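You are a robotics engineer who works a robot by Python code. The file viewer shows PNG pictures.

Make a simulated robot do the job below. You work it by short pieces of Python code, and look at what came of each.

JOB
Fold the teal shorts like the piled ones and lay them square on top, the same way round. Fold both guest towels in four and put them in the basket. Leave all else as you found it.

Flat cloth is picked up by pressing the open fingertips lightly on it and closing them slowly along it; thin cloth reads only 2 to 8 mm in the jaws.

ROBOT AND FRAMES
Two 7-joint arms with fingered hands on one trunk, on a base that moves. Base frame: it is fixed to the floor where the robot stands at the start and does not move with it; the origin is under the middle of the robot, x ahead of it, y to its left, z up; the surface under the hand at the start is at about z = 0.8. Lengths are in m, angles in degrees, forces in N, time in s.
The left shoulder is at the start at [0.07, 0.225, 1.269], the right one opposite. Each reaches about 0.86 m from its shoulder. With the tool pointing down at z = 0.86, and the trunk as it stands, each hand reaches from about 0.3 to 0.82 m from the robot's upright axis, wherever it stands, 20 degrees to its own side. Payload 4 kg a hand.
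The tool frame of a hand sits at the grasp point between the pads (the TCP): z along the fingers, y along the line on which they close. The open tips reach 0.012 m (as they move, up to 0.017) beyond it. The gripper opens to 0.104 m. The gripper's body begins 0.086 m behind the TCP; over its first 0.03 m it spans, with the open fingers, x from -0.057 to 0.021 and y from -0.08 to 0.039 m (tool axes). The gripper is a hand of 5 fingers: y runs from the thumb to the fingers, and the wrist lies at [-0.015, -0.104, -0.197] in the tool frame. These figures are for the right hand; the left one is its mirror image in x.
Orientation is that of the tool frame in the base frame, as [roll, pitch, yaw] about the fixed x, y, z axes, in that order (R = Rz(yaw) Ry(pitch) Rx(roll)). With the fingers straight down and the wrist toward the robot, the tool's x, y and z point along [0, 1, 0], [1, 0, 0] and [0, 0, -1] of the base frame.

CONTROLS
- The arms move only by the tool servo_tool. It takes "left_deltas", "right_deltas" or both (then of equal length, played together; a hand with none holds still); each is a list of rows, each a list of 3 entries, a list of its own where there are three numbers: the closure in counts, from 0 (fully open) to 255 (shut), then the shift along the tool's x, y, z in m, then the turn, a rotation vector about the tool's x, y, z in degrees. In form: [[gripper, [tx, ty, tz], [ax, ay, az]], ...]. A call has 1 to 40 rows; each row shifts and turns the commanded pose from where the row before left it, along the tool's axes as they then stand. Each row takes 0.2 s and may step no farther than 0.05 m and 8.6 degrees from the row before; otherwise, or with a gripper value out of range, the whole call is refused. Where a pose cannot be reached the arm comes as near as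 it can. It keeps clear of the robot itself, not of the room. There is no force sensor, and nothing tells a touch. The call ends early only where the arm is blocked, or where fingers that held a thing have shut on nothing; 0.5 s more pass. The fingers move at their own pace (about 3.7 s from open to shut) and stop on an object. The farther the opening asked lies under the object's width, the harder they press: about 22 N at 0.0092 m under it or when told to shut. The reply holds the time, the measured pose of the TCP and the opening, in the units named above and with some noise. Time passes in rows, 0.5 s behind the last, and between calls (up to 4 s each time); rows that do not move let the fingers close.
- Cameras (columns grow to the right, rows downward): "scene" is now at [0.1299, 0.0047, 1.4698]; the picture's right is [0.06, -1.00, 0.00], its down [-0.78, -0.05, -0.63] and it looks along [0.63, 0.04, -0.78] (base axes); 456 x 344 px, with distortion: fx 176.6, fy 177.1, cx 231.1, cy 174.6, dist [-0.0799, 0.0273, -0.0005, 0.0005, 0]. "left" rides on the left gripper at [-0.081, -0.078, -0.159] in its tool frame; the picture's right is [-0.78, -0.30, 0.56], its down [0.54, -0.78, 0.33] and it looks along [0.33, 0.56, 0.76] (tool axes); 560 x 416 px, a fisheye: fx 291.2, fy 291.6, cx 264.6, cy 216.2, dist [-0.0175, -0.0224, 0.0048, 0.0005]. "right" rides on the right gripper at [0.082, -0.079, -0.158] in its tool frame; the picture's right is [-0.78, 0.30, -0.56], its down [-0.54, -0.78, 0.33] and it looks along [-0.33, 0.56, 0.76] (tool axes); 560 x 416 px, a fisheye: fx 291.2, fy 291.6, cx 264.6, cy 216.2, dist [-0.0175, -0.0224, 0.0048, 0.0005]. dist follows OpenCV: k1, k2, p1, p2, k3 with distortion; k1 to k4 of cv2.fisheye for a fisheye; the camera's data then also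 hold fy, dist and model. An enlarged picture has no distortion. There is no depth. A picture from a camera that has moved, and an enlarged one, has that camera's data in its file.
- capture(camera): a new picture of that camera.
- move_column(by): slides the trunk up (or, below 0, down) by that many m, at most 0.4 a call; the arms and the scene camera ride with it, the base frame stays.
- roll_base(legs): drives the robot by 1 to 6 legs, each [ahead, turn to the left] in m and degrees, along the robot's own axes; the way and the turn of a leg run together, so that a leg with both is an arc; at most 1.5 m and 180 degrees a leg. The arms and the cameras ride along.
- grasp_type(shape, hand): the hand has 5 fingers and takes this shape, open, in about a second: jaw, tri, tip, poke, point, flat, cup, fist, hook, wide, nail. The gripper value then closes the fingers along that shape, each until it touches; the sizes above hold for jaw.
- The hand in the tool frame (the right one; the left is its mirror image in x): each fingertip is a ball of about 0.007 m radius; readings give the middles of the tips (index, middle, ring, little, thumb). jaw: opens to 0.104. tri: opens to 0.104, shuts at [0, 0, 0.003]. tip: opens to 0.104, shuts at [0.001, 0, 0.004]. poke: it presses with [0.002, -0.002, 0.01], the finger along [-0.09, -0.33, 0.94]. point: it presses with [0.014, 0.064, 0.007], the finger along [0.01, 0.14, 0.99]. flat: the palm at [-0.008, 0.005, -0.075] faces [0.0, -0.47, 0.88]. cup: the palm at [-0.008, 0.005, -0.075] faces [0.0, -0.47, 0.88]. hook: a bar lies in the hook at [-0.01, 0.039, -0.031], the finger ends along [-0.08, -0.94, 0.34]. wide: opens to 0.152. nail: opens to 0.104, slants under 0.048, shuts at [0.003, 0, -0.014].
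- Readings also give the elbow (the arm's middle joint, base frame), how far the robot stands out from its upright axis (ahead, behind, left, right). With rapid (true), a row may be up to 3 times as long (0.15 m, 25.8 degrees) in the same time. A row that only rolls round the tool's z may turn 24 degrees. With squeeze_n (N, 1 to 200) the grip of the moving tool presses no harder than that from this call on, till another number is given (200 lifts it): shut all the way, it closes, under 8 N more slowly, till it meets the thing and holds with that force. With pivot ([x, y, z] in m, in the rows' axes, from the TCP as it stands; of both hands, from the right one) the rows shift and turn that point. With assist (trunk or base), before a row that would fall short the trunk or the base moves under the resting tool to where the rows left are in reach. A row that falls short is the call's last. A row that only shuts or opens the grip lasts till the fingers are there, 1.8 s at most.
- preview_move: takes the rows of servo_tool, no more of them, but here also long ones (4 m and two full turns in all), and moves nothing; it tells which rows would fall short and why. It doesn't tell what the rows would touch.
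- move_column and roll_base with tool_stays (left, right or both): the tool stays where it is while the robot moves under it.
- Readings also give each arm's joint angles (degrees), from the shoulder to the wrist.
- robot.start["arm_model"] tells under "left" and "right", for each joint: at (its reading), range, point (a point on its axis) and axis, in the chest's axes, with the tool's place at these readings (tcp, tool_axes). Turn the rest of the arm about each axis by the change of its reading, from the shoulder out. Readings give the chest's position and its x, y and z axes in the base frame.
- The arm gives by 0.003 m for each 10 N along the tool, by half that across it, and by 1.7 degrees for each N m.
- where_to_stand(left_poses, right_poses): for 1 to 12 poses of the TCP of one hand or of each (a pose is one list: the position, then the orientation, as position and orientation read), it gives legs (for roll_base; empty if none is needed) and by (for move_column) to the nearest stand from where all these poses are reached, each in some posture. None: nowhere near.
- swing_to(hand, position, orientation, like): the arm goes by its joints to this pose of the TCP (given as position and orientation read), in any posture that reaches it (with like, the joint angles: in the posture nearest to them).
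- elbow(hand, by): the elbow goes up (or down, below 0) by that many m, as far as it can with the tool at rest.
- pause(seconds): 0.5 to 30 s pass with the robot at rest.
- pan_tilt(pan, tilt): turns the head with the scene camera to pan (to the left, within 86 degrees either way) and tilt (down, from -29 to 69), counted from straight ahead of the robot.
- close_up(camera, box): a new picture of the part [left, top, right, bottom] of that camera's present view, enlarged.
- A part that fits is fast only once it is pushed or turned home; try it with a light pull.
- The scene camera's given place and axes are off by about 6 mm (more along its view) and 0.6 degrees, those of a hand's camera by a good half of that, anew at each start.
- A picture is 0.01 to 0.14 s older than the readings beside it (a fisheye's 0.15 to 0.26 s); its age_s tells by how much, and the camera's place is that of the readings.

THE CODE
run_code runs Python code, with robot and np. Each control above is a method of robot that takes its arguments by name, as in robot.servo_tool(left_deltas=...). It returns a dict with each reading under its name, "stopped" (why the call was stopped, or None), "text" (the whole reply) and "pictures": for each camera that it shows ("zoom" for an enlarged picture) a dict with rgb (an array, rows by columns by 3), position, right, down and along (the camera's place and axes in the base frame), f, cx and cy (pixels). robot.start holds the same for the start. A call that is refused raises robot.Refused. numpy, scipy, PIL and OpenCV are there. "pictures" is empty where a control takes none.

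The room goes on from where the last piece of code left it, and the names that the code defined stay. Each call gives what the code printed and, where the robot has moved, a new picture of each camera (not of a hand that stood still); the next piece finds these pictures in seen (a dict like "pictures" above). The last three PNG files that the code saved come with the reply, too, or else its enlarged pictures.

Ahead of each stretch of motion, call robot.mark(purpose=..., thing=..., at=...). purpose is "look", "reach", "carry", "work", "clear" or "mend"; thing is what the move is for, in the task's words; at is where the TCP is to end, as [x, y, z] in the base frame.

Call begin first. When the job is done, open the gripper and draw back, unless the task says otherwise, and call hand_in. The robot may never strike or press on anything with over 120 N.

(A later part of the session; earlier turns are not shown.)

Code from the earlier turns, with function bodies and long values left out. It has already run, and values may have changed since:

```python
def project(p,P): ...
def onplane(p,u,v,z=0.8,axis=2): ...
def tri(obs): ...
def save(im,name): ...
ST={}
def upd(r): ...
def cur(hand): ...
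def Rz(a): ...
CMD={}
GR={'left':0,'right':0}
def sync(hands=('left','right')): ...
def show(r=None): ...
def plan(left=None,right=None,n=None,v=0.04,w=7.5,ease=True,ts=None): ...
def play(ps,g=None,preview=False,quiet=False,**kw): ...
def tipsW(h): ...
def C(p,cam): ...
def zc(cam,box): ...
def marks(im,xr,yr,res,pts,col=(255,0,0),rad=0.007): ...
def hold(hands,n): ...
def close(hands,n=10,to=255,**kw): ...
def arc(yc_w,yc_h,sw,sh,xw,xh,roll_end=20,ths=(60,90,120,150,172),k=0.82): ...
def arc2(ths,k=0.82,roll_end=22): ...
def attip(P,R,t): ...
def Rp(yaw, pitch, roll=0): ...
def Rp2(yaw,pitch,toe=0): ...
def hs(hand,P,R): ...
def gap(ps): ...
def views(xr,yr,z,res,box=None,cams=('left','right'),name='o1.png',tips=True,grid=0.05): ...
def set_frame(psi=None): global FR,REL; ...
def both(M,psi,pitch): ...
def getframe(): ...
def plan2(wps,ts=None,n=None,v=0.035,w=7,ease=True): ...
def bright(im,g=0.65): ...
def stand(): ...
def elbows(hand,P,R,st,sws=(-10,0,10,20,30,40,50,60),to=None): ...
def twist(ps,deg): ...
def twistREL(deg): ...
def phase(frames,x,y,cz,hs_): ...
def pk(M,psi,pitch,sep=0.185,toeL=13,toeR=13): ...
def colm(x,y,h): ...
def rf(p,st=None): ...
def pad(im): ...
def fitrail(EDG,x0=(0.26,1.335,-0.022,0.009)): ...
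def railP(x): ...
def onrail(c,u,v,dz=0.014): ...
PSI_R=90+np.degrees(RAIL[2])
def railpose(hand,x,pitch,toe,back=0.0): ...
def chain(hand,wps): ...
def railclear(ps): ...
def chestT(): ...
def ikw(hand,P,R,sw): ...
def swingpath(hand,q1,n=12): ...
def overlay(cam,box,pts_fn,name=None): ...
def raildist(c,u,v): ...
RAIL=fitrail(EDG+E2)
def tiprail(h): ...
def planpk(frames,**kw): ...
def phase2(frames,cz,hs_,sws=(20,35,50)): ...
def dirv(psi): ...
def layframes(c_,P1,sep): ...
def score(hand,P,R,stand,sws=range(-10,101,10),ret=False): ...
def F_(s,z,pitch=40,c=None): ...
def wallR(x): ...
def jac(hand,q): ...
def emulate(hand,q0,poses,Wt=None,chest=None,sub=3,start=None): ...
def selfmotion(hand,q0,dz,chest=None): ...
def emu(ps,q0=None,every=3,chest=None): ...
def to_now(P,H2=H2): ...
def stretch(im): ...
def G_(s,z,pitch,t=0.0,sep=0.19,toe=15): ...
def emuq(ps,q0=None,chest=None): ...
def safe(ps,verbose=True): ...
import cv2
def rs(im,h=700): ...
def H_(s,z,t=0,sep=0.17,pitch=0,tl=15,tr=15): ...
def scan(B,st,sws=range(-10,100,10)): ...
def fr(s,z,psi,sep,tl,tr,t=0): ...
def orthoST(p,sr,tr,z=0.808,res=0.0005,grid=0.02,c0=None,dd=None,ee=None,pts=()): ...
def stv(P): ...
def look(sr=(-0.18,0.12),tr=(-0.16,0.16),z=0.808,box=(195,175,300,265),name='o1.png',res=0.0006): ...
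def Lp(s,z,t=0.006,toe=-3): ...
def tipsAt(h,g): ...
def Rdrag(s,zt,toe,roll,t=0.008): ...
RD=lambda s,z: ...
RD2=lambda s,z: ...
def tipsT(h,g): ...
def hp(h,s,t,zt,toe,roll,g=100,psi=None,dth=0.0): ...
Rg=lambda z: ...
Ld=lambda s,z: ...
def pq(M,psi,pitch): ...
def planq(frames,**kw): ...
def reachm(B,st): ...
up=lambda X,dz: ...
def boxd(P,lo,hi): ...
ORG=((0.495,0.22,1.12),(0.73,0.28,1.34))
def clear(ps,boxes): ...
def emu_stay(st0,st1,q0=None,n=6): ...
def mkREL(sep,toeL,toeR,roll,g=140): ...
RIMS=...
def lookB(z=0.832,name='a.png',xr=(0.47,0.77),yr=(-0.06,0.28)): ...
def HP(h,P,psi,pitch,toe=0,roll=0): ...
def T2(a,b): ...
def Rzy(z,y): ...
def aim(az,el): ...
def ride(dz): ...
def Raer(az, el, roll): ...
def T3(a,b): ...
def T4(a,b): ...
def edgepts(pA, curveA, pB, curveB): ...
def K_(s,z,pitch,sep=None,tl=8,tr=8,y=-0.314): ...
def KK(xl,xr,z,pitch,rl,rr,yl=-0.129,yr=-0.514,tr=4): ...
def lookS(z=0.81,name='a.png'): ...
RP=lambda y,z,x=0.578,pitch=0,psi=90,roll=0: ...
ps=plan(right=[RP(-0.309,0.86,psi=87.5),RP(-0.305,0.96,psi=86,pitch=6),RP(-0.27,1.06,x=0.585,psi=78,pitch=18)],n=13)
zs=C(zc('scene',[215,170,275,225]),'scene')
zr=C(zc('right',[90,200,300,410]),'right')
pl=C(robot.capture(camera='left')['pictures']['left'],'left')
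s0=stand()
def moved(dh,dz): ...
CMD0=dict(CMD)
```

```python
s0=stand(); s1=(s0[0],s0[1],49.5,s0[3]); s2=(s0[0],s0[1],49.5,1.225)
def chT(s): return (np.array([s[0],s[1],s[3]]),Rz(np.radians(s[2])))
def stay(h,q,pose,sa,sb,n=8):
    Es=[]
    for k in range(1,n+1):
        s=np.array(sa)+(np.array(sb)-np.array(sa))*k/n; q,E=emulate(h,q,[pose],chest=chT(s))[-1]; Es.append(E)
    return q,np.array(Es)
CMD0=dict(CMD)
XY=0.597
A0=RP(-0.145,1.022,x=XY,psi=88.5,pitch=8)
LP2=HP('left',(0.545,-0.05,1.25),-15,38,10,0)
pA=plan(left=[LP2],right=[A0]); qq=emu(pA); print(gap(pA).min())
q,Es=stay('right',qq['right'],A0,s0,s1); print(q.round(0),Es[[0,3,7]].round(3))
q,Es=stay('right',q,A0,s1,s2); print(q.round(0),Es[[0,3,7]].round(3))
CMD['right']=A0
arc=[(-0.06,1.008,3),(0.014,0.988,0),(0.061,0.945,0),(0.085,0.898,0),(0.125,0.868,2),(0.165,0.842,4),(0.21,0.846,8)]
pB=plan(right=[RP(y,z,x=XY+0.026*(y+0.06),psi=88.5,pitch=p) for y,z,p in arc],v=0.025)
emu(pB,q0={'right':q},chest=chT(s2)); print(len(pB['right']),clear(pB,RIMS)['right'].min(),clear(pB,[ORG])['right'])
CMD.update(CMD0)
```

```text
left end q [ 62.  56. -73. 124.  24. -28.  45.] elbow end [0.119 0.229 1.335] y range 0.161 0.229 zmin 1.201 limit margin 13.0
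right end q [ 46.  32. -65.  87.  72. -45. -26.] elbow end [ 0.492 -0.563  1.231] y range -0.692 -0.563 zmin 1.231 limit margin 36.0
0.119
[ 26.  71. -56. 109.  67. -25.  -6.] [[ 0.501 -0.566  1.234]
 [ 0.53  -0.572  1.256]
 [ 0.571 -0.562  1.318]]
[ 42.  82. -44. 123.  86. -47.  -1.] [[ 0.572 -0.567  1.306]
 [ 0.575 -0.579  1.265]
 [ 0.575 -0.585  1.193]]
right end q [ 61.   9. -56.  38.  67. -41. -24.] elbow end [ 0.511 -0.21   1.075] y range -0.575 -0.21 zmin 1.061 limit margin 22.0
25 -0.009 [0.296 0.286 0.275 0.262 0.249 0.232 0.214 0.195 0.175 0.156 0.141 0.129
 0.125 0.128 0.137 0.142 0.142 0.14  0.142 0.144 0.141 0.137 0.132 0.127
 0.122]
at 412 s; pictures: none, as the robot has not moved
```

```python
robot.mark(purpose='carry',thing='yellow guest towel into the basket',at=[0.603,0.165,0.842])
if safe(pA):
    r=play(pA,quiet=True)
    r=upd(robot.roll_base(legs=[[0,26.6]],tool_stays='right')); print(r['stopped']); sync(); show()
    if not r['stopped']:
        r=upd(robot.move_column(by=-0.198,tool_stays='right')); print(r['stopped']); sync(); show()
        r=upd(robot.pan_tilt(pan=-12,tilt=45)) if False else None
    zs=C(zc('scene',[200,130,340,260]),'scene'); save(rs(stretch(zs['rgb']),800),'b.png')
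```

```text
left elbow clearance to centre 0.128 end [0.119 0.229 1.335] [ 62.  56. -73. 124.  25. -28.  45.]
right elbow clearance to centre 0.145 end [ 0.492 -0.563  1.231] [ 46.  32. -65.  87.  72. -45. -26.]
None
left [0.3706 0.1322 1.2515] [142.1, -6.1, 95.0] w 0.0569 g 115 err mm [0. 0. 0.] q [59.9, 55.9, -70.8, 125.0, 24.5, -29.3, 44.3] elb [-0.136, 0.184, 1.327]
right [ 0.5944 -0.138   1.0229] [171.9, 0.0, 179.5] w 0.0081 g 255 err mm [0. 0. 0.] q [25.8, 71.0, -55.6, 108.9, 68.0, -25.4, -6.4] elb [0.573, -0.556, 1.317]
base [0.0803, -0.3173, 50.3] chest [0.0797, -0.3179, 1.4224] t 418.6
None
left [0.371  0.1321 1.0542] [142.1, -6.1, 95.0] w 0.0569 g 115 err mm [0. 0. 0.] q [59.7, 55.8, -70.8, 124.9, 24.3, -29.2, 44.4] elb [-0.136, 0.184, 1.13]
right [ 0.5943 -0.1385  1.0231] [172.0, 0.0, 179.5] w 0.0081 g 255 err mm [0. 0. 0.] q [42.0, 82.0, -43.0, 122.9, 85.9, -47.7, -1.7] elb [0.578, -0.579, 1.191]
base [0.0803, -0.3173, 50.3] chest [0.0796, -0.318, 1.2258] t 422.2
at 422 s; pictures: scene, right, left, b.png
```

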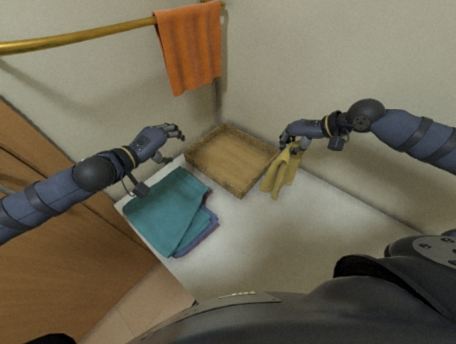

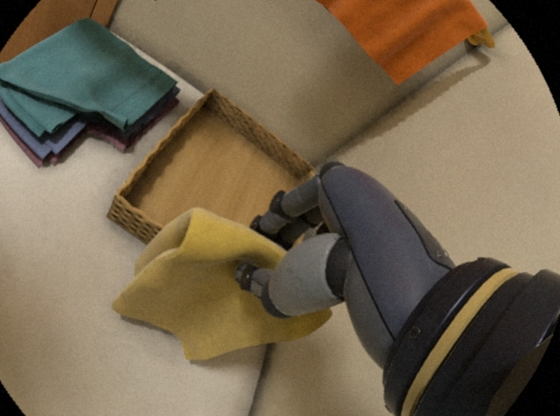

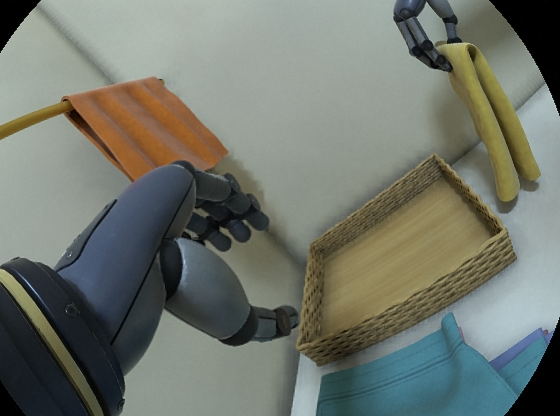

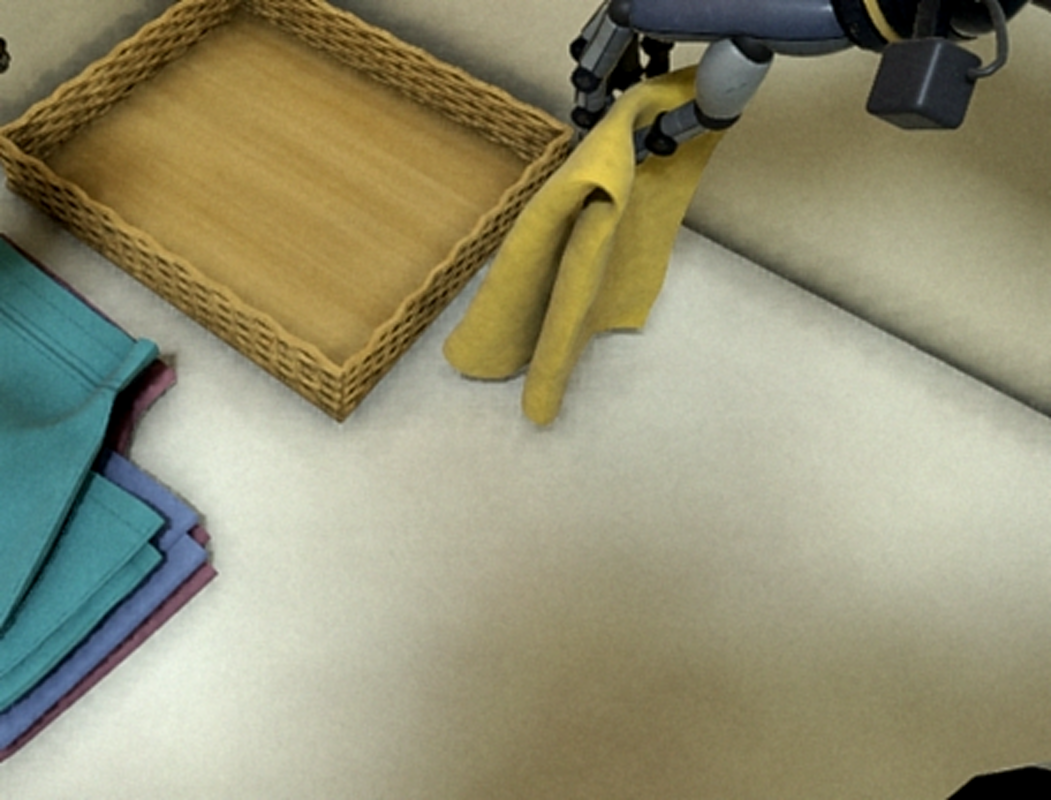

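```python
XY=0.597
AR=lambda y,z,p: RP(y,z,x=XY+0.026*(y+0.06),psi=88.5,pitch=p)
pB=plan(right=[AR(-0.06,1.015,3),AR(0.012,0.992,0),AR(0.060,0.948,-2),AR(0.088,0.902,-2)],v=0.028)
print(len(pB['right']))
if safe(pB):
    play(pB)
    zs=C(zc('scene',[205,125,305,205]),'scene'); zl=C(zc('left',[330,90,540,300]),'left'); save(rs(stretch(zs['rgb']),800),'b.png'); save(rs(stretch(zl['rgb']),800),'a.png')
```

```text
13
right elbow clearance to centre 0.146 end [ 0.579 -0.318  1.079] [ 58.  31. -58.  78.  61. -61.  -2.]
left [0.3709 0.1321 1.0538] [142.1, -6.1, 95.0] w 0.0569 g 115 err mm [-0.1  0.  -0.4] q [59.7, 55.8, -70.8, 124.9, 24.2, -29.2, 44.4] elb [-0.136, 0.184, 1.13]
right [0.6004 0.0886 0.9025] [-178.1, -0.2, 178.5] w 0.0077 g 255 err mm [-0.4  0.6  0.5] q [56.9, 31.0, -56.6, 77.6, 60.9, -61.9, -2.3] elb [0.577, -0.317, 1.076]
base [0.0803, -0.3173, 50.3] chest [0.0795, -0.3179, 1.2257] t 426.0
at 426 s; pictures: scene, right, b.png, a.png
```

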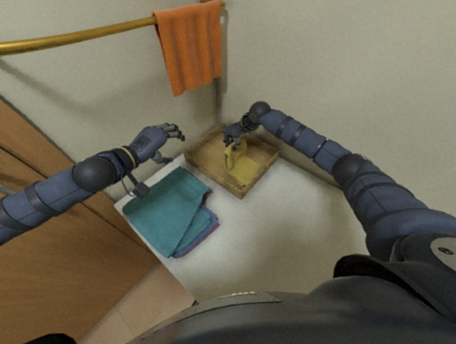

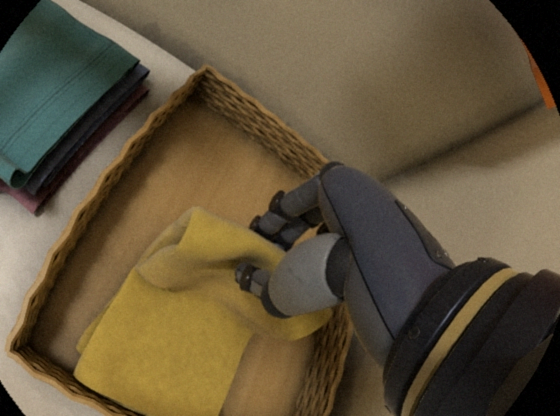

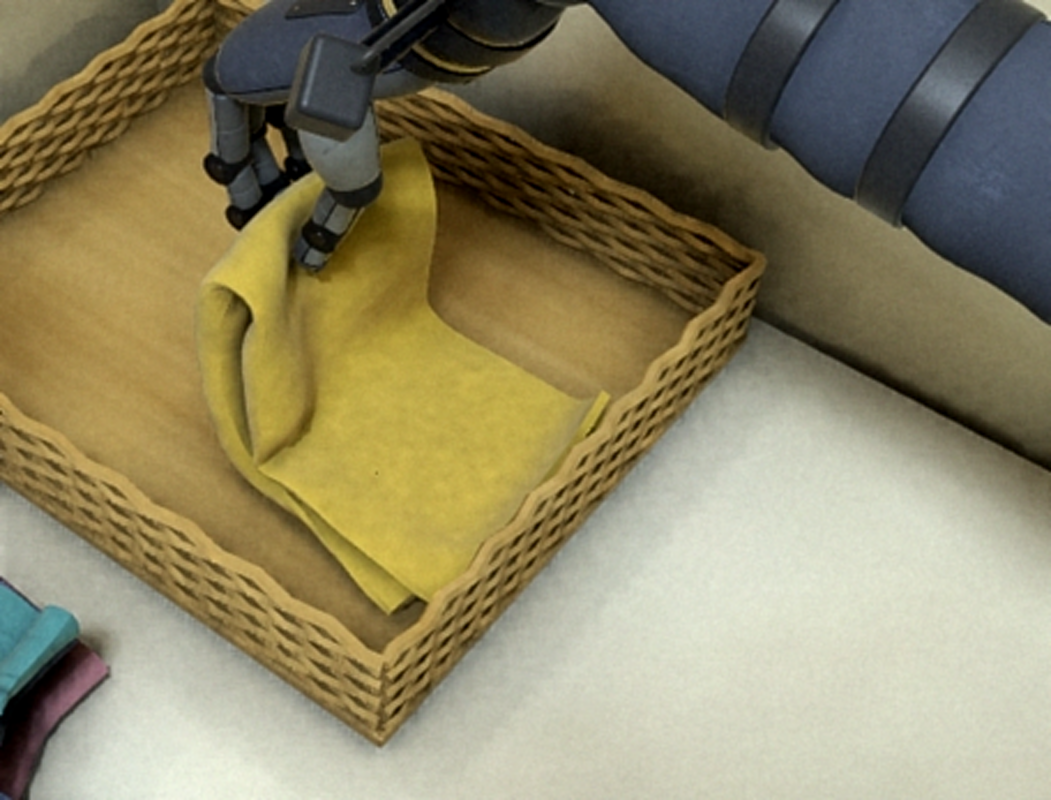

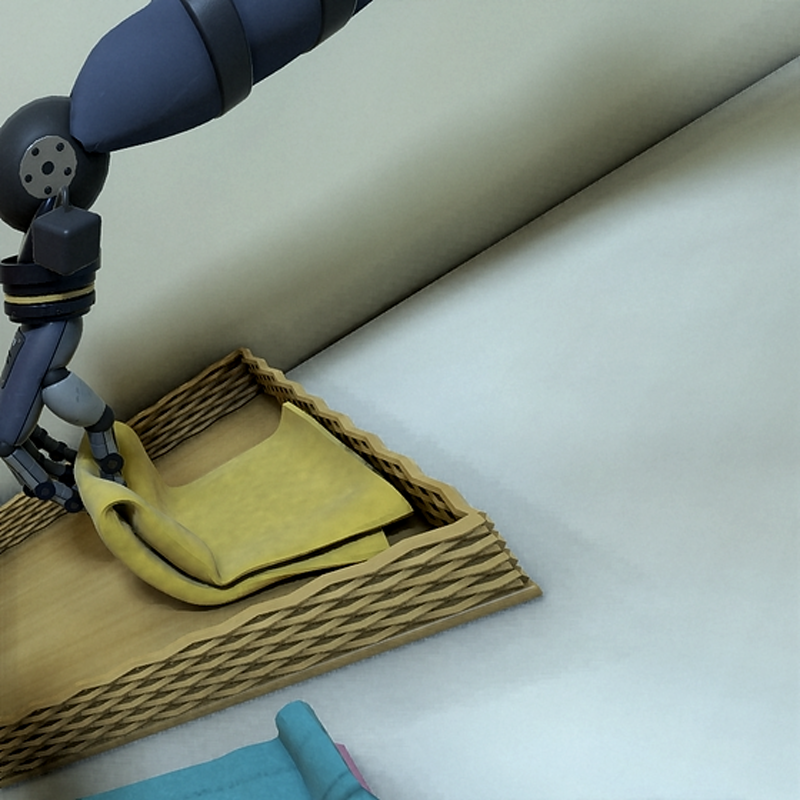

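```python
zs=C(zc('scene',[222,160,262,195]),'scene'); zl=C(zc('left',[395,180,455,250]),'left'); zr=C(zc('right',[40,300,200,415]),'right')
print(zs['rgb'].shape)
save(cv2.resize(stretch(zs['rgb']),None,fx=2,fy=2,interpolation=cv2.INTER_CUBIC),'a.png'); save(cv2.resize(stretch(zl['rgb']),None,fx=1.5,fy=1.5,interpolation=cv2.INTER_CUBIC),'b.png'); save(cv2.resize(stretch(zr['rgb']),None,fx=1.5,fy=1.5,interpolation=cv2.INTER_CUBIC),'c.png')
```

```text
(347, 456, 3)
at 426 s; pictures: a.png, b.png, c.png
```

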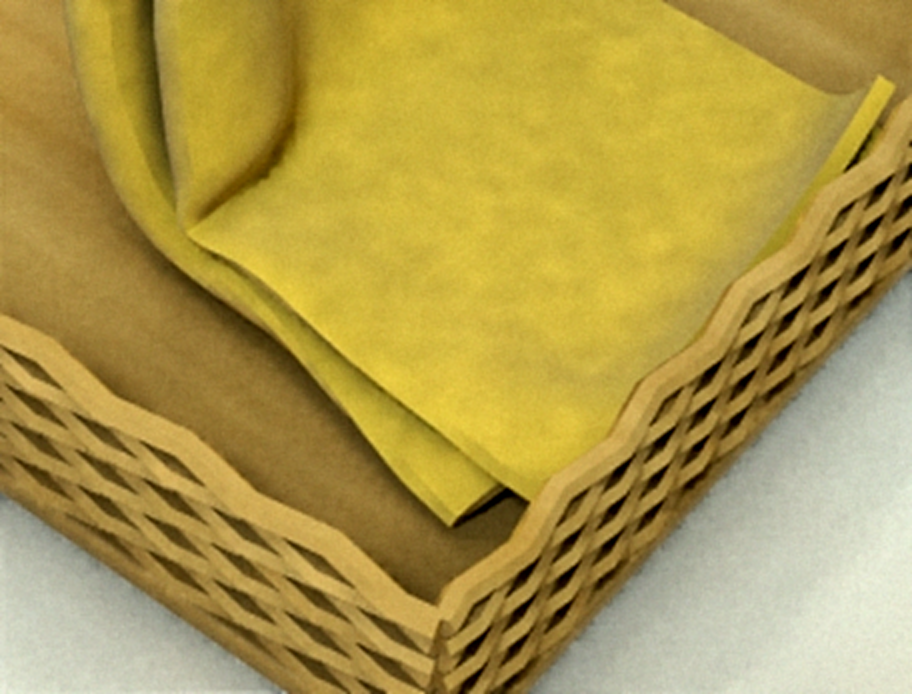

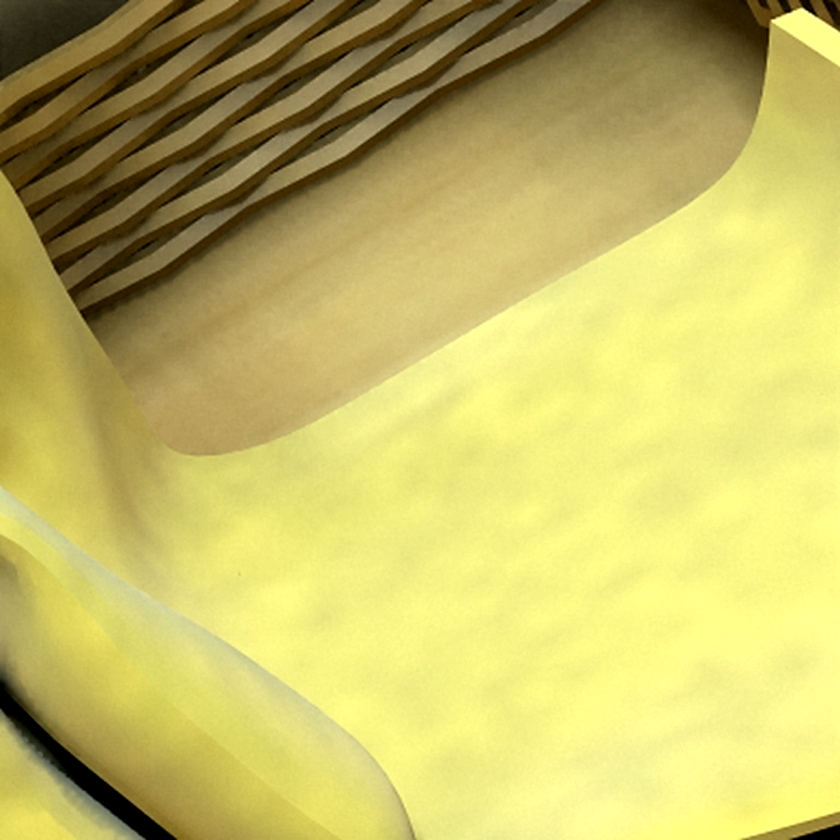

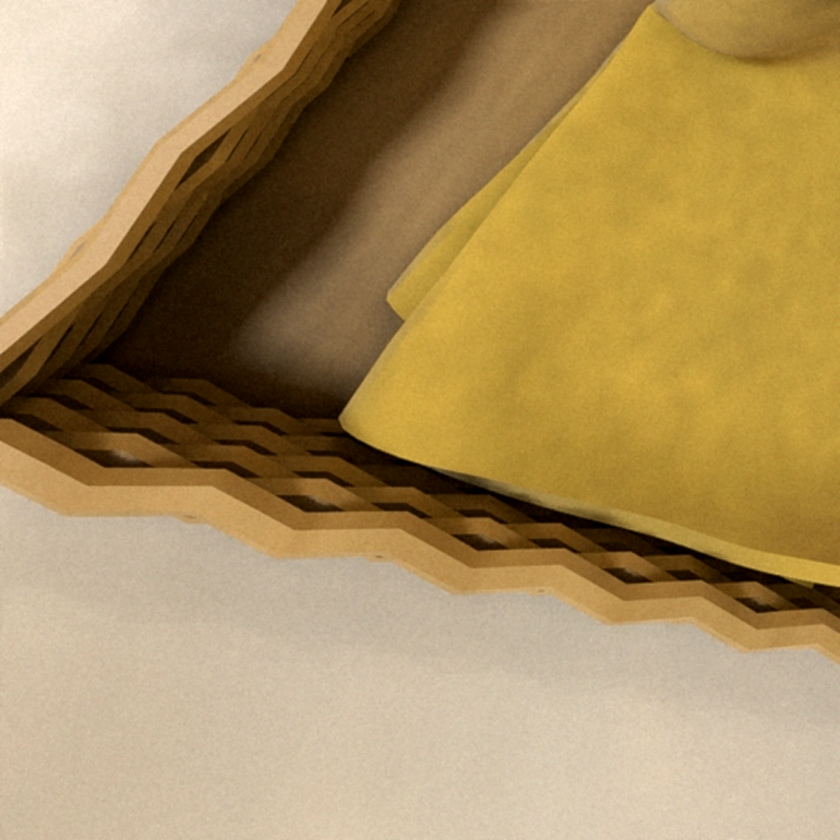

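```python
print(CMD['right'][0], GR)
pics=lookB()
a=robot.capture(camera='scene')['pictures']['scene']['rgb']; b=robot.capture(camera='left')['pictures']['left']['rgb']; c=robot.capture(camera='right')['pictures']['right']['rgb']
save(np.hstack([b,c]),'b.png'); save(cv2.resize(a,None,fx=2,fy=2,interpolation=cv2.INTER_CUBIC),'c.png')
```

```text
[0.600848 0.088    0.902   ] {'left': 115, 'right': 255}
at 426 s; pictures: a.png, b.png, c.png
```

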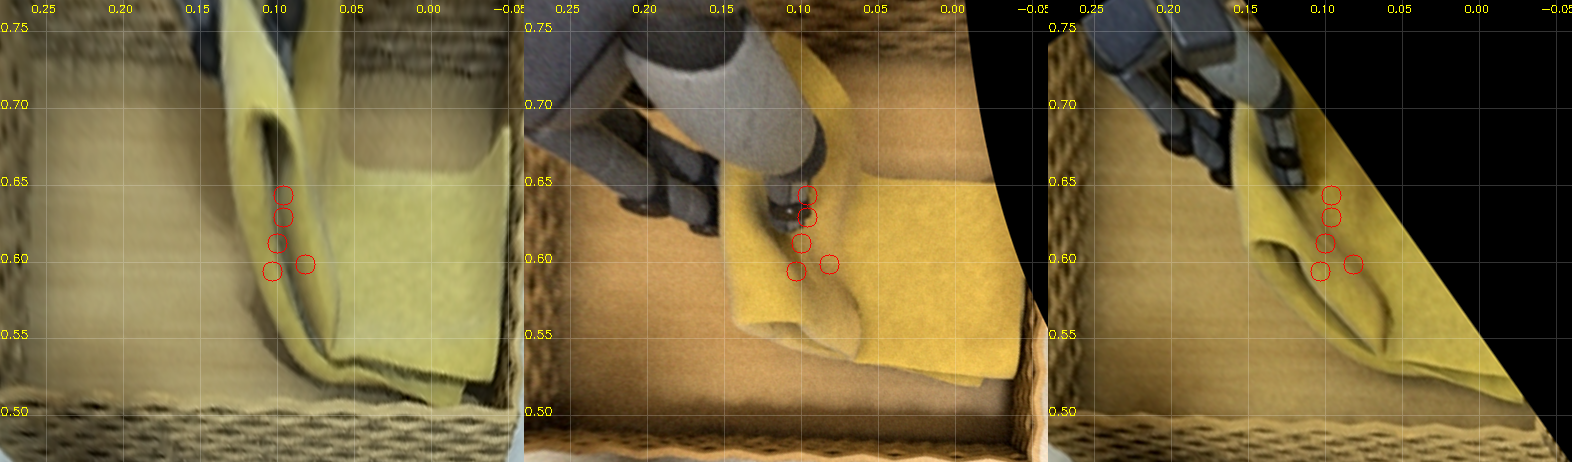

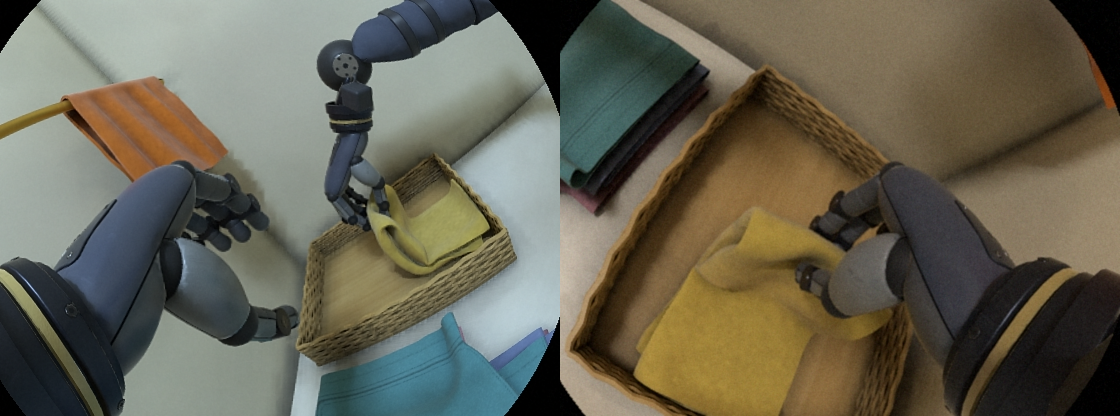

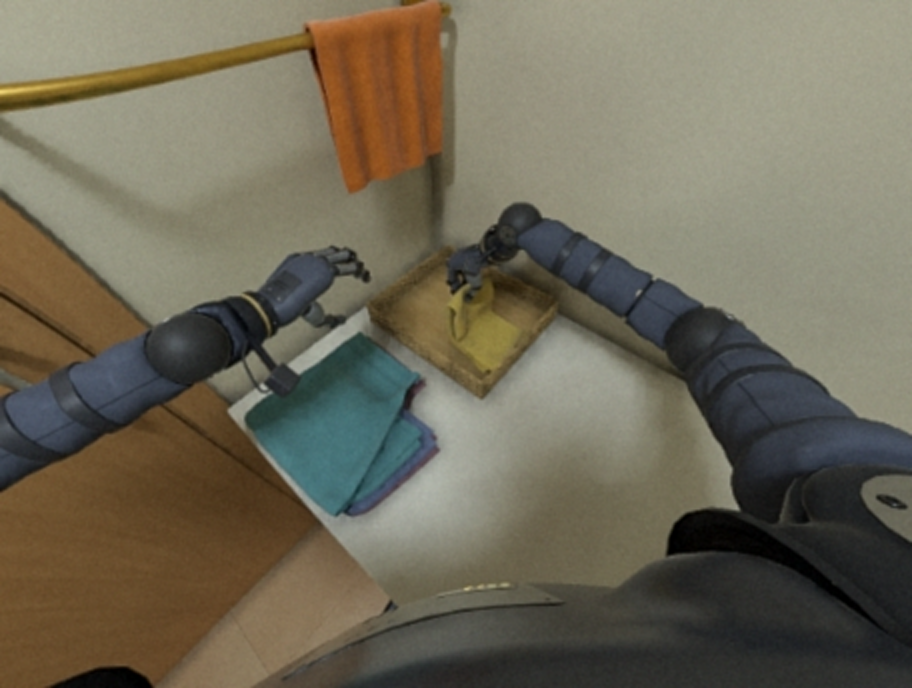

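```python
robot.mark(purpose='carry',thing='yellow guest towel',at=[0.603,0.175,0.843])
ps=plan(right=[AR(0.128,0.870,2),AR(0.175,0.843,4)],n=9)
if safe(ps): 
    r=play(ps)
pics=lookB()
```

```text
right elbow clearance to centre 0.18 end [ 0.531 -0.241  1.064] [ 58.  15. -57.  50.  62. -47. -16.]
left [0.3709 0.1322 1.0537] [142.1, -6.1, 95.0] w 0.0569 g 115 err mm [-0.1  0.1 -0.5] q [59.7, 55.8, -70.8, 124.9, 24.2, -29.2, 44.4] elb [-0.136, 0.184, 1.13]
right [0.6032 0.176  0.8438] [175.9, 0.1, 178.5] w 0.0077 g 255 err mm [0.1 1.  0.8] q [57.7, 15.2, -56.2, 50.4, 61.7, -46.8, -15.9] elb [0.53, -0.24, 1.063]
base [0.0803, -0.3173, 50.3] chest [0.0795, -0.3177, 1.2257] t 428.3
at 428 s; pictures: scene, right, a.png
```

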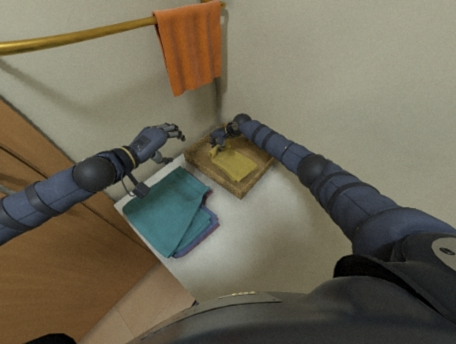

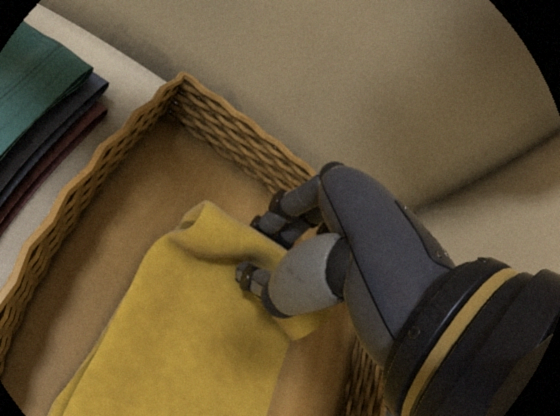

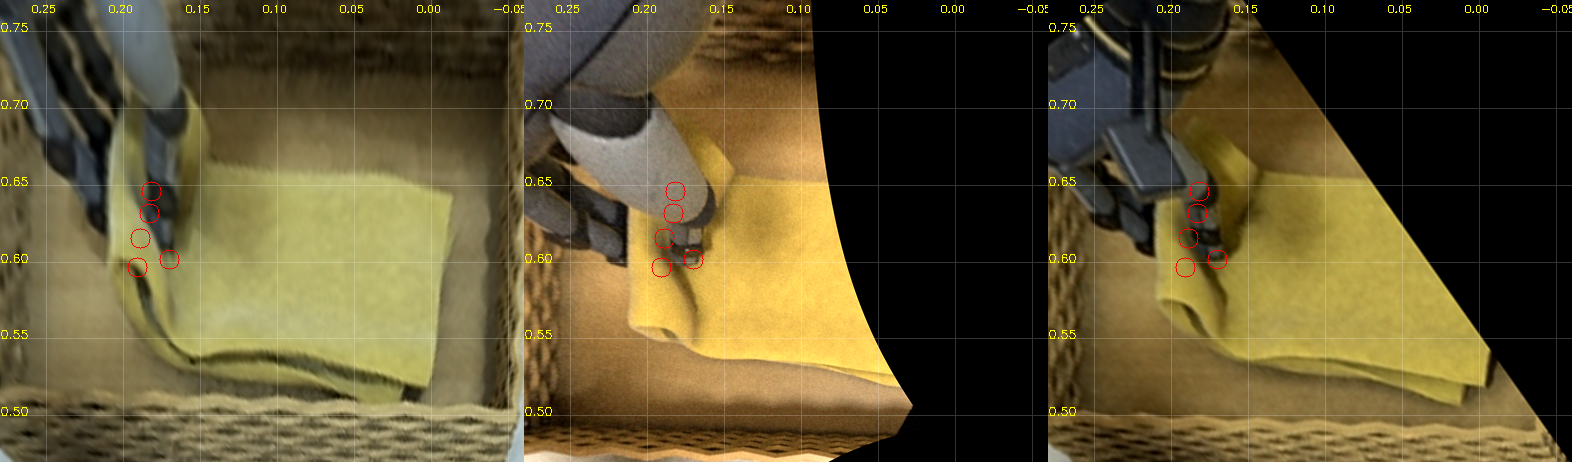

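```python
print(RIMS)
ps=plan(right=[AR(0.192,0.846,6),AR(0.212,0.860,9),AR(0.213,0.895,12),AR(0.19,0.95,16)],n=14,ts=[0.42,0.62,0.8,1.0])
print(safe(ps)); 
g0=GR['right']; GR['right']=170; print(clear(ps,RIMS)); GR['right']=g0
print([p[0].round(3).tolist() for p in ps['right']])
print(tipsT('right',170).round(3))
```

```text
[((0.466, -0.07, 0.8), (0.484, 0.283, 0.86)), ((0.75, -0.07, 0.8), (0.77, 0.283, 0.86)), ((0.468, -0.07, 0.8), (0.77, -0.05, 0.86)), ((0.468, 0.268, 0.8), (0.77, 0.288, 0.86))]
right elbow clearance to centre 0.2 end [ 0.555 -0.268  1.075] [ 59.  22. -52.  66.  61. -46.  -9.]
True
{'right': array([ 0.022,  0.021,  0.019,  0.016,  0.012,  0.008,  0.001, -0.002,
        0.008,  0.025,  0.043,  0.062,  0.081,  0.096])}
[[0.603, 0.175, 0.843], [0.603, 0.176, 0.843], [0.603, 0.178, 0.843], [0.603, 0.182, 0.844], [0.603, 0.186, 0.845], [0.604, 0.191, 0.846], [0.604, 0.201, 0.849], [0.604, 0.211, 0.857], [0.604, 0.213, 0.869], [0.604, 0.213, 0.886], [0.604, 0.212, 0.904], [0.604, 0.205, 0.922], [0.604, 0.197, 0.938], [0.603, 0.19, 0.95]]
[[ 0.006  0.023  0.004]
 [-0.011  0.023  0.004]
 [-0.027  0.024 -0.   ]
 [-0.042  0.027 -0.012]
 [-0.001 -0.024  0.003]]
at 428 s; pictures: scene
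```

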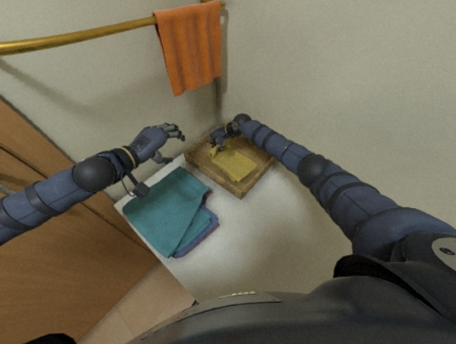

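```python
robot.mark(purpose='clear',thing='yellow guest towel',at=[0.603,0.19,0.95])
r=play(ps,g={'right':[225,210,195,180,170]+[170]*9})
pics=lookB()
```

```text
left [0.371  0.1322 1.0536] [142.1, -6.1, 95.0] w 0.0569 g 115 err mm [ 0.   0.1 -0.6] q [59.8, 55.8, -70.8, 125.0, 24.4, -29.2, 44.3] elb [-0.136, 0.184, 1.13]
right [0.6038 0.1907 0.95  ] [163.8, 0.1, 178.4] w 0.0355 g 170 err mm [0.3 0.7 0. ] q [59.6, 22.2, -53.4, 66.5, 61.2, -45.3, -8.3] elb [0.558, -0.269, 1.078]
base [0.0803, -0.3173, 50.3] chest [0.0796, -0.3177, 1.2251] t 431.5
at 432 s; pictures: scene, right, a.png
```

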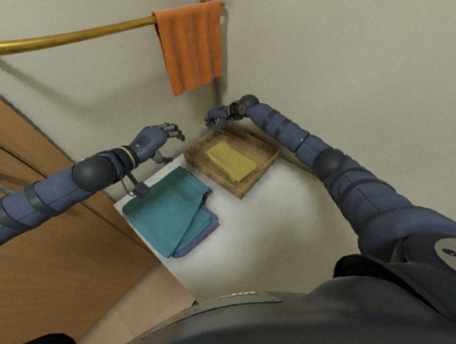

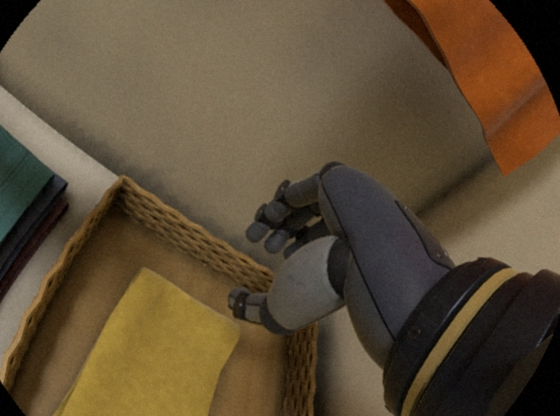

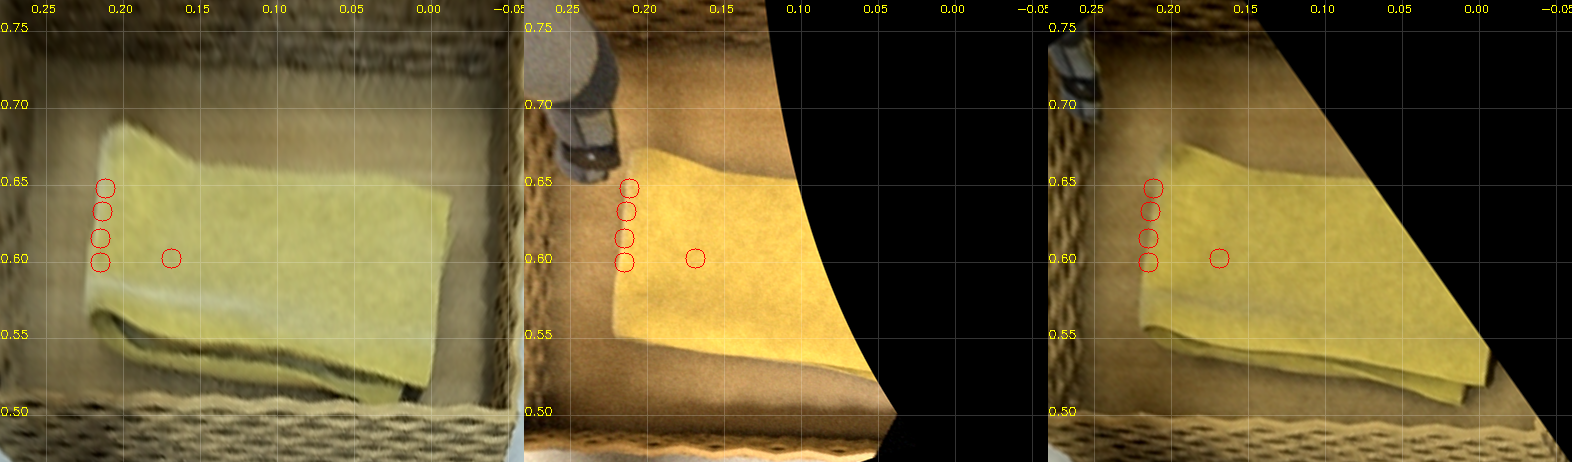

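```python
pS=C(zc('scene',[180,120,280,195]),'scene'); 
L=robot.capture(camera='left')['pictures']['left']
uv=project(C(L,'left'),[[0.6,0.1,0.83]]); print(uv)
pL=C(zc('left',[350,160,510,300]),'left')
pR=C(zc('right',[40,230,290,416]),'right')
print(pS['rgb'].shape,pL['rgb'].shape,pR['rgb'].shape)
save(stretch(pS['rgb']),'a.png'); save(stretch(pL['rgb']),'b.png'); save(stretch(pR['rgb']),'c.png')
```

```text
[[400.19278205 253.73621305]]
(347, 456, 3) (560, 560, 3) (560, 560, 3)
at 432 s; pictures: a.png, b.png, c.png
```

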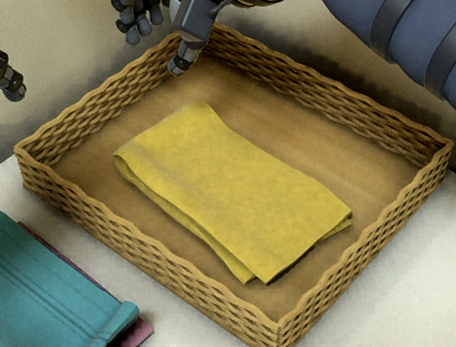

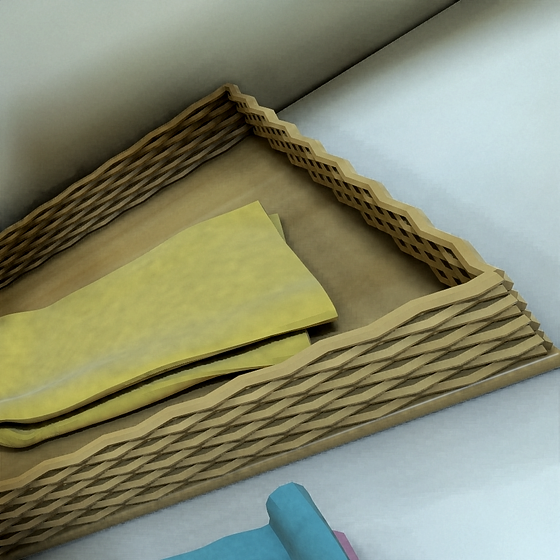

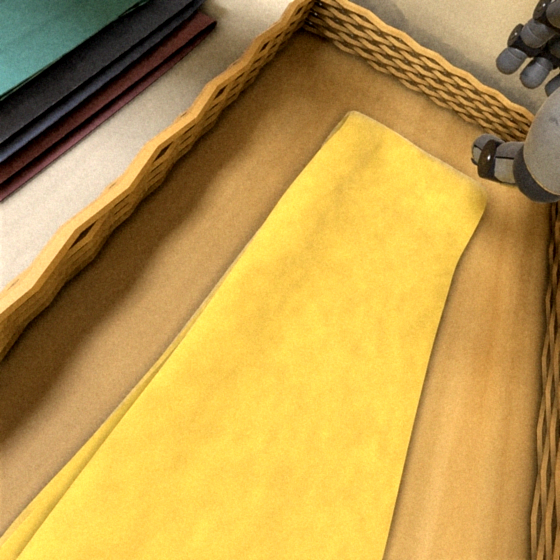

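```python
pS=C(zc('scene',[140,0,240,105]),'scene'); 
pL=C(zc('left',[45,60,245,200]),'left')
pR=C(zc('right',[370,0,560,190]),'right')
for p in (pS,pL,pR): print(p['rgb'].shape,np.round(p['position'],3))
save(cv2.resize(stretch(pS['rgb']),None,fx=2,fy=2,interpolation=cv2.INTER_CUBIC),'a.png'); save(cv2.resize(stretch(pL['rgb']),None,fx=2,fy=2,interpolation=cv2.INTER_CUBIC),'b.png'); save(cv2.resize(stretch(pR['rgb']),None,fx=2,fy=2,interpolation=cv2.INTER_CUBIC),'c.png')
print(RAIL,PSI_R, ORG)
```

```text
(347, 456, 3) [ 0.168 -0.239  1.423]
(560, 560, 3) [0.219 0.03  1.12 ]
(560, 560, 3) [0.521 0.073 1.084]
[ 0.25556888  1.33028794 -0.03879127  0.00738138] 88.16989409875232 ((0.495, 0.22, 1.12), (0.73, 0.28, 1.34))
at 432 s; pictures: a.png, b.png, c.png
```

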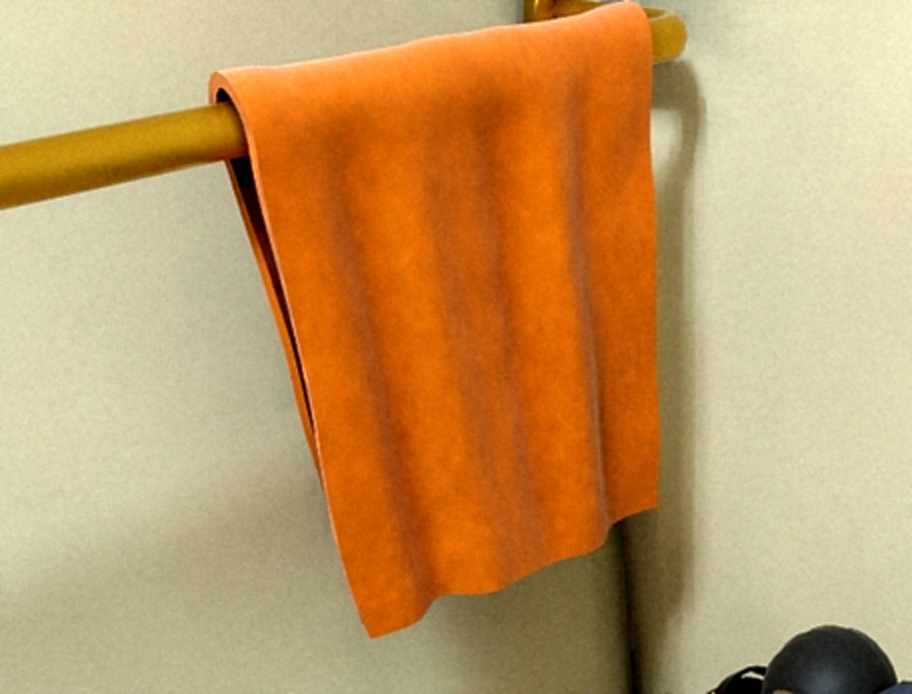

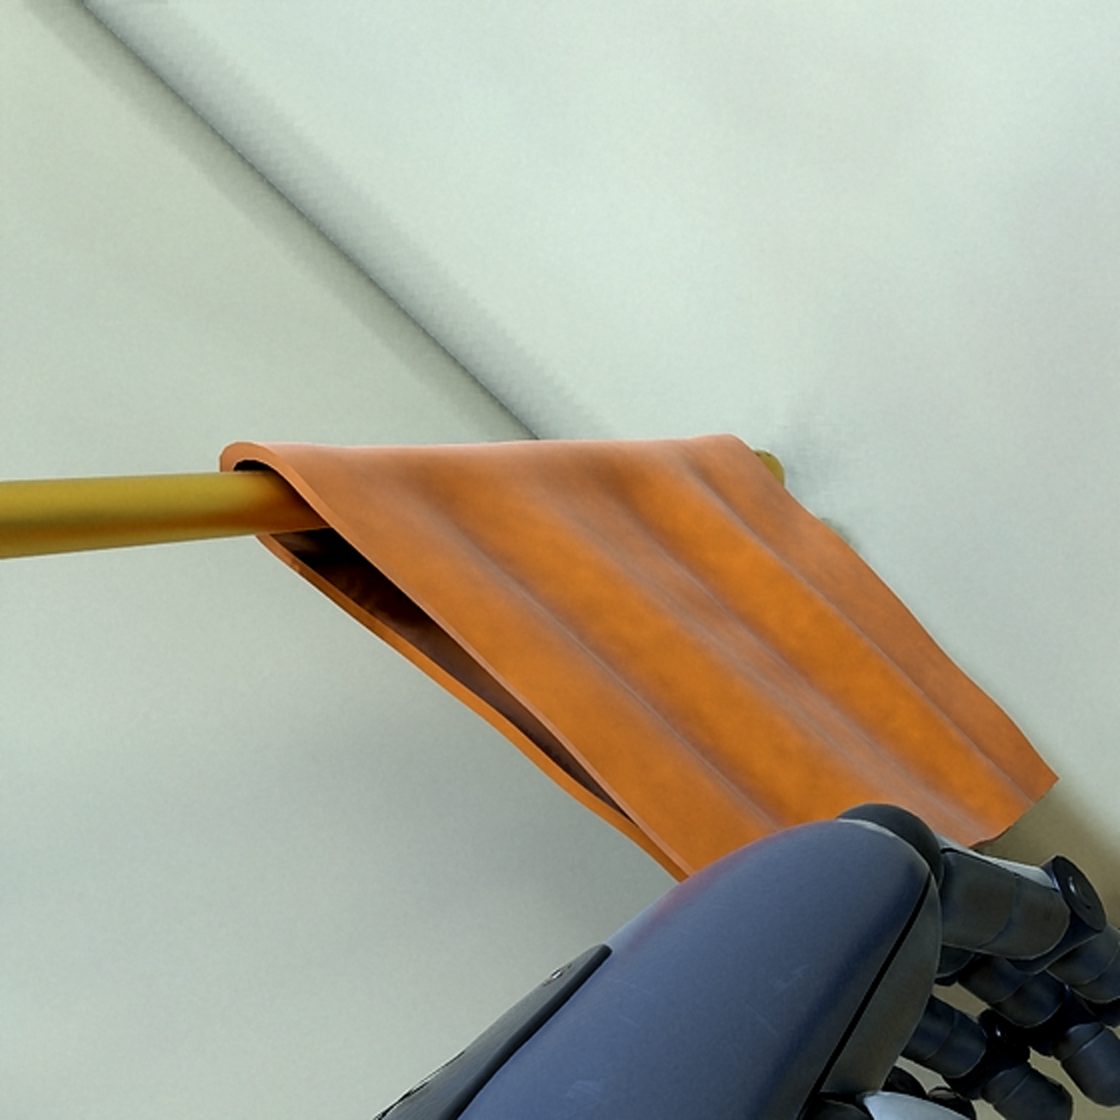

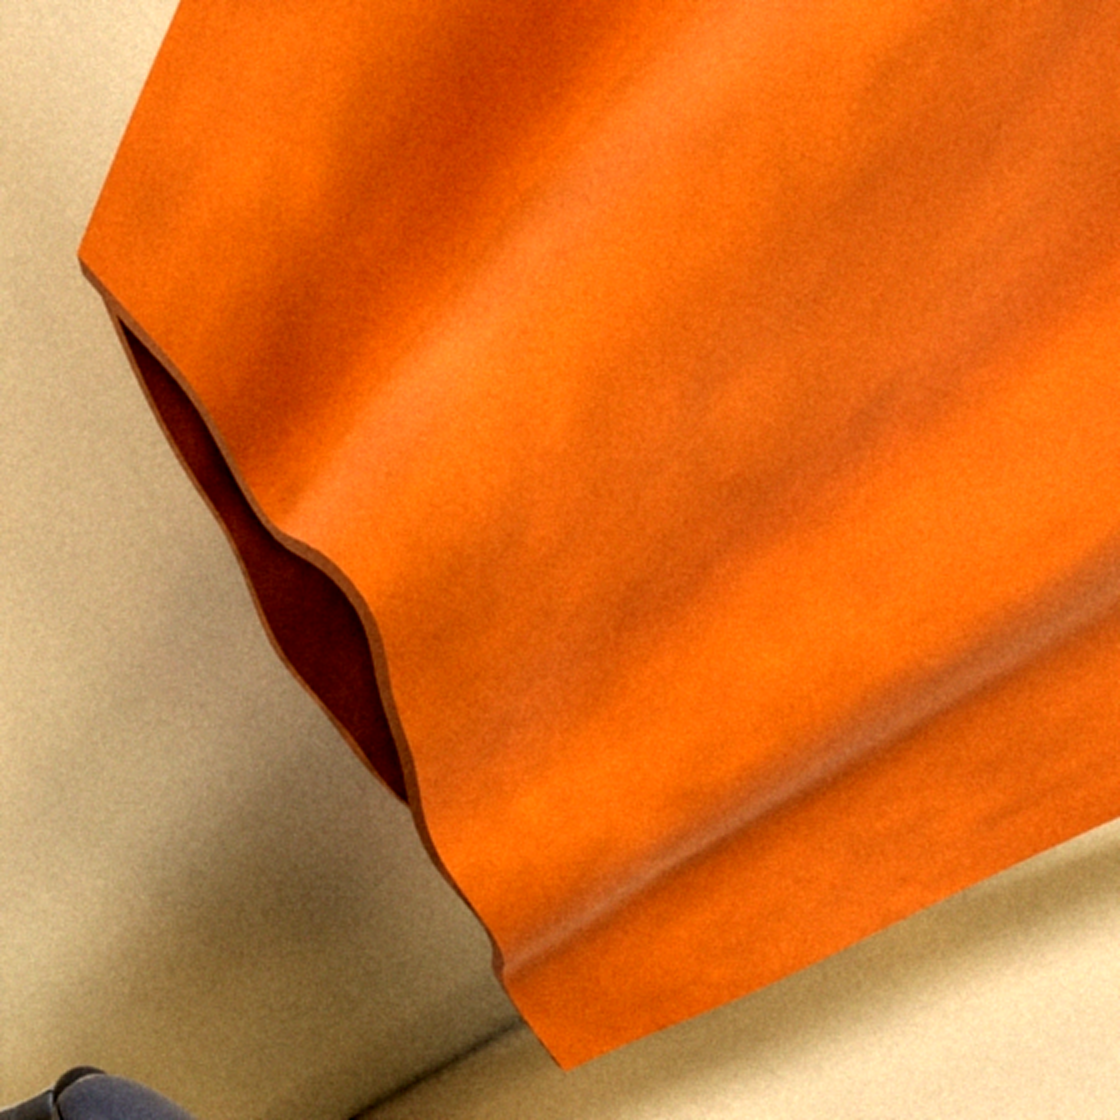

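```python
X1,res=tri([(pS,371/2,637/2),(pR,79/2,256/2)]); print('near front corner',X1.round(4),res)
X2,res=tri([(pS,657/2,507/2),(pR,565/2,1070/2),(pL,1058/2,779/2)]); print('far front corner',X2.round(4),res)
for nm,(u,v) in {'f1':(190,395),'f2':(280,540),'f3':(370,620),'f4':(415,800),'f5':(498,965)}.items():
    print(nm,onplane(pR,u/2,v/2,z=(X1[2]+X2[2])/2).round(4))
for nm,(u,v) in {'b0':(108,300),'b1':(160,420),'b2':(240,560),'b3':(275,650),'b4':(400,800)}.items():
    print(nm,[onplane(pR,u/2,v/2,z=z).round(4).tolist() for z in ((X1[2]+X2[2])/2-0.005,(X1[2]+X2[2])/2,(X1[2]+X2[2])/2+0.005)])
X3,res=tri([(pS,216/2,74/2),(pL,238/2,443/2)]); print('near top',X3.round(4),res)
X4,res=tri([(pS,632/2,2/2),(pL,728/2,435/2)]); print('far top',X4.round(4),res)
print(railP(0.5),railP(0.73))
```

```text
near front corner [0.493  0.2485 1.1283] [0.0012 0.0012]
far front corner [0.7164 0.2365 1.125 ] [0.002  0.0019 0.0024]
f1 [0.5192 0.2342 1.1267]
f2 [0.5458 0.2322 1.1267]
f3 [0.5639 0.2153 1.1267]
f4 [0.611  0.2413 1.1267]
f5 [0.6787 0.2527 1.1267]
b0 [[0.5024, 0.2243, 1.1217], [0.4999, 0.2443, 1.1267], [0.4974, 0.2643, 1.1317]]
b1 [[0.5174, 0.2328, 1.1217], [0.5168, 0.2539, 1.1267], [0.5163, 0.275, 1.1317]]
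b2 [[0.5429, 0.236, 1.1217], [0.5458, 0.2575, 1.1267], [0.5486, 0.279, 1.1317]]
b3 [[0.5627, 0.2482, 1.1217], [0.5681, 0.2713, 1.1267], [0.5736, 0.2944, 1.1317]]
b4 [[0.6024, 0.2297, 1.1217], [0.613, 0.2504, 1.1267], [0.6237, 0.2711, 1.1317]]
near top [0.4953 0.2489 1.3461] [0.0021 0.0021]
far top [0.7256 0.2389 1.3447] [0.0033 0.0033]
[0.5        0.25362932 1.33028794] [0.73       0.24470733 1.33028794]
at 432 s; pictures: none, as the robot has not moved
```

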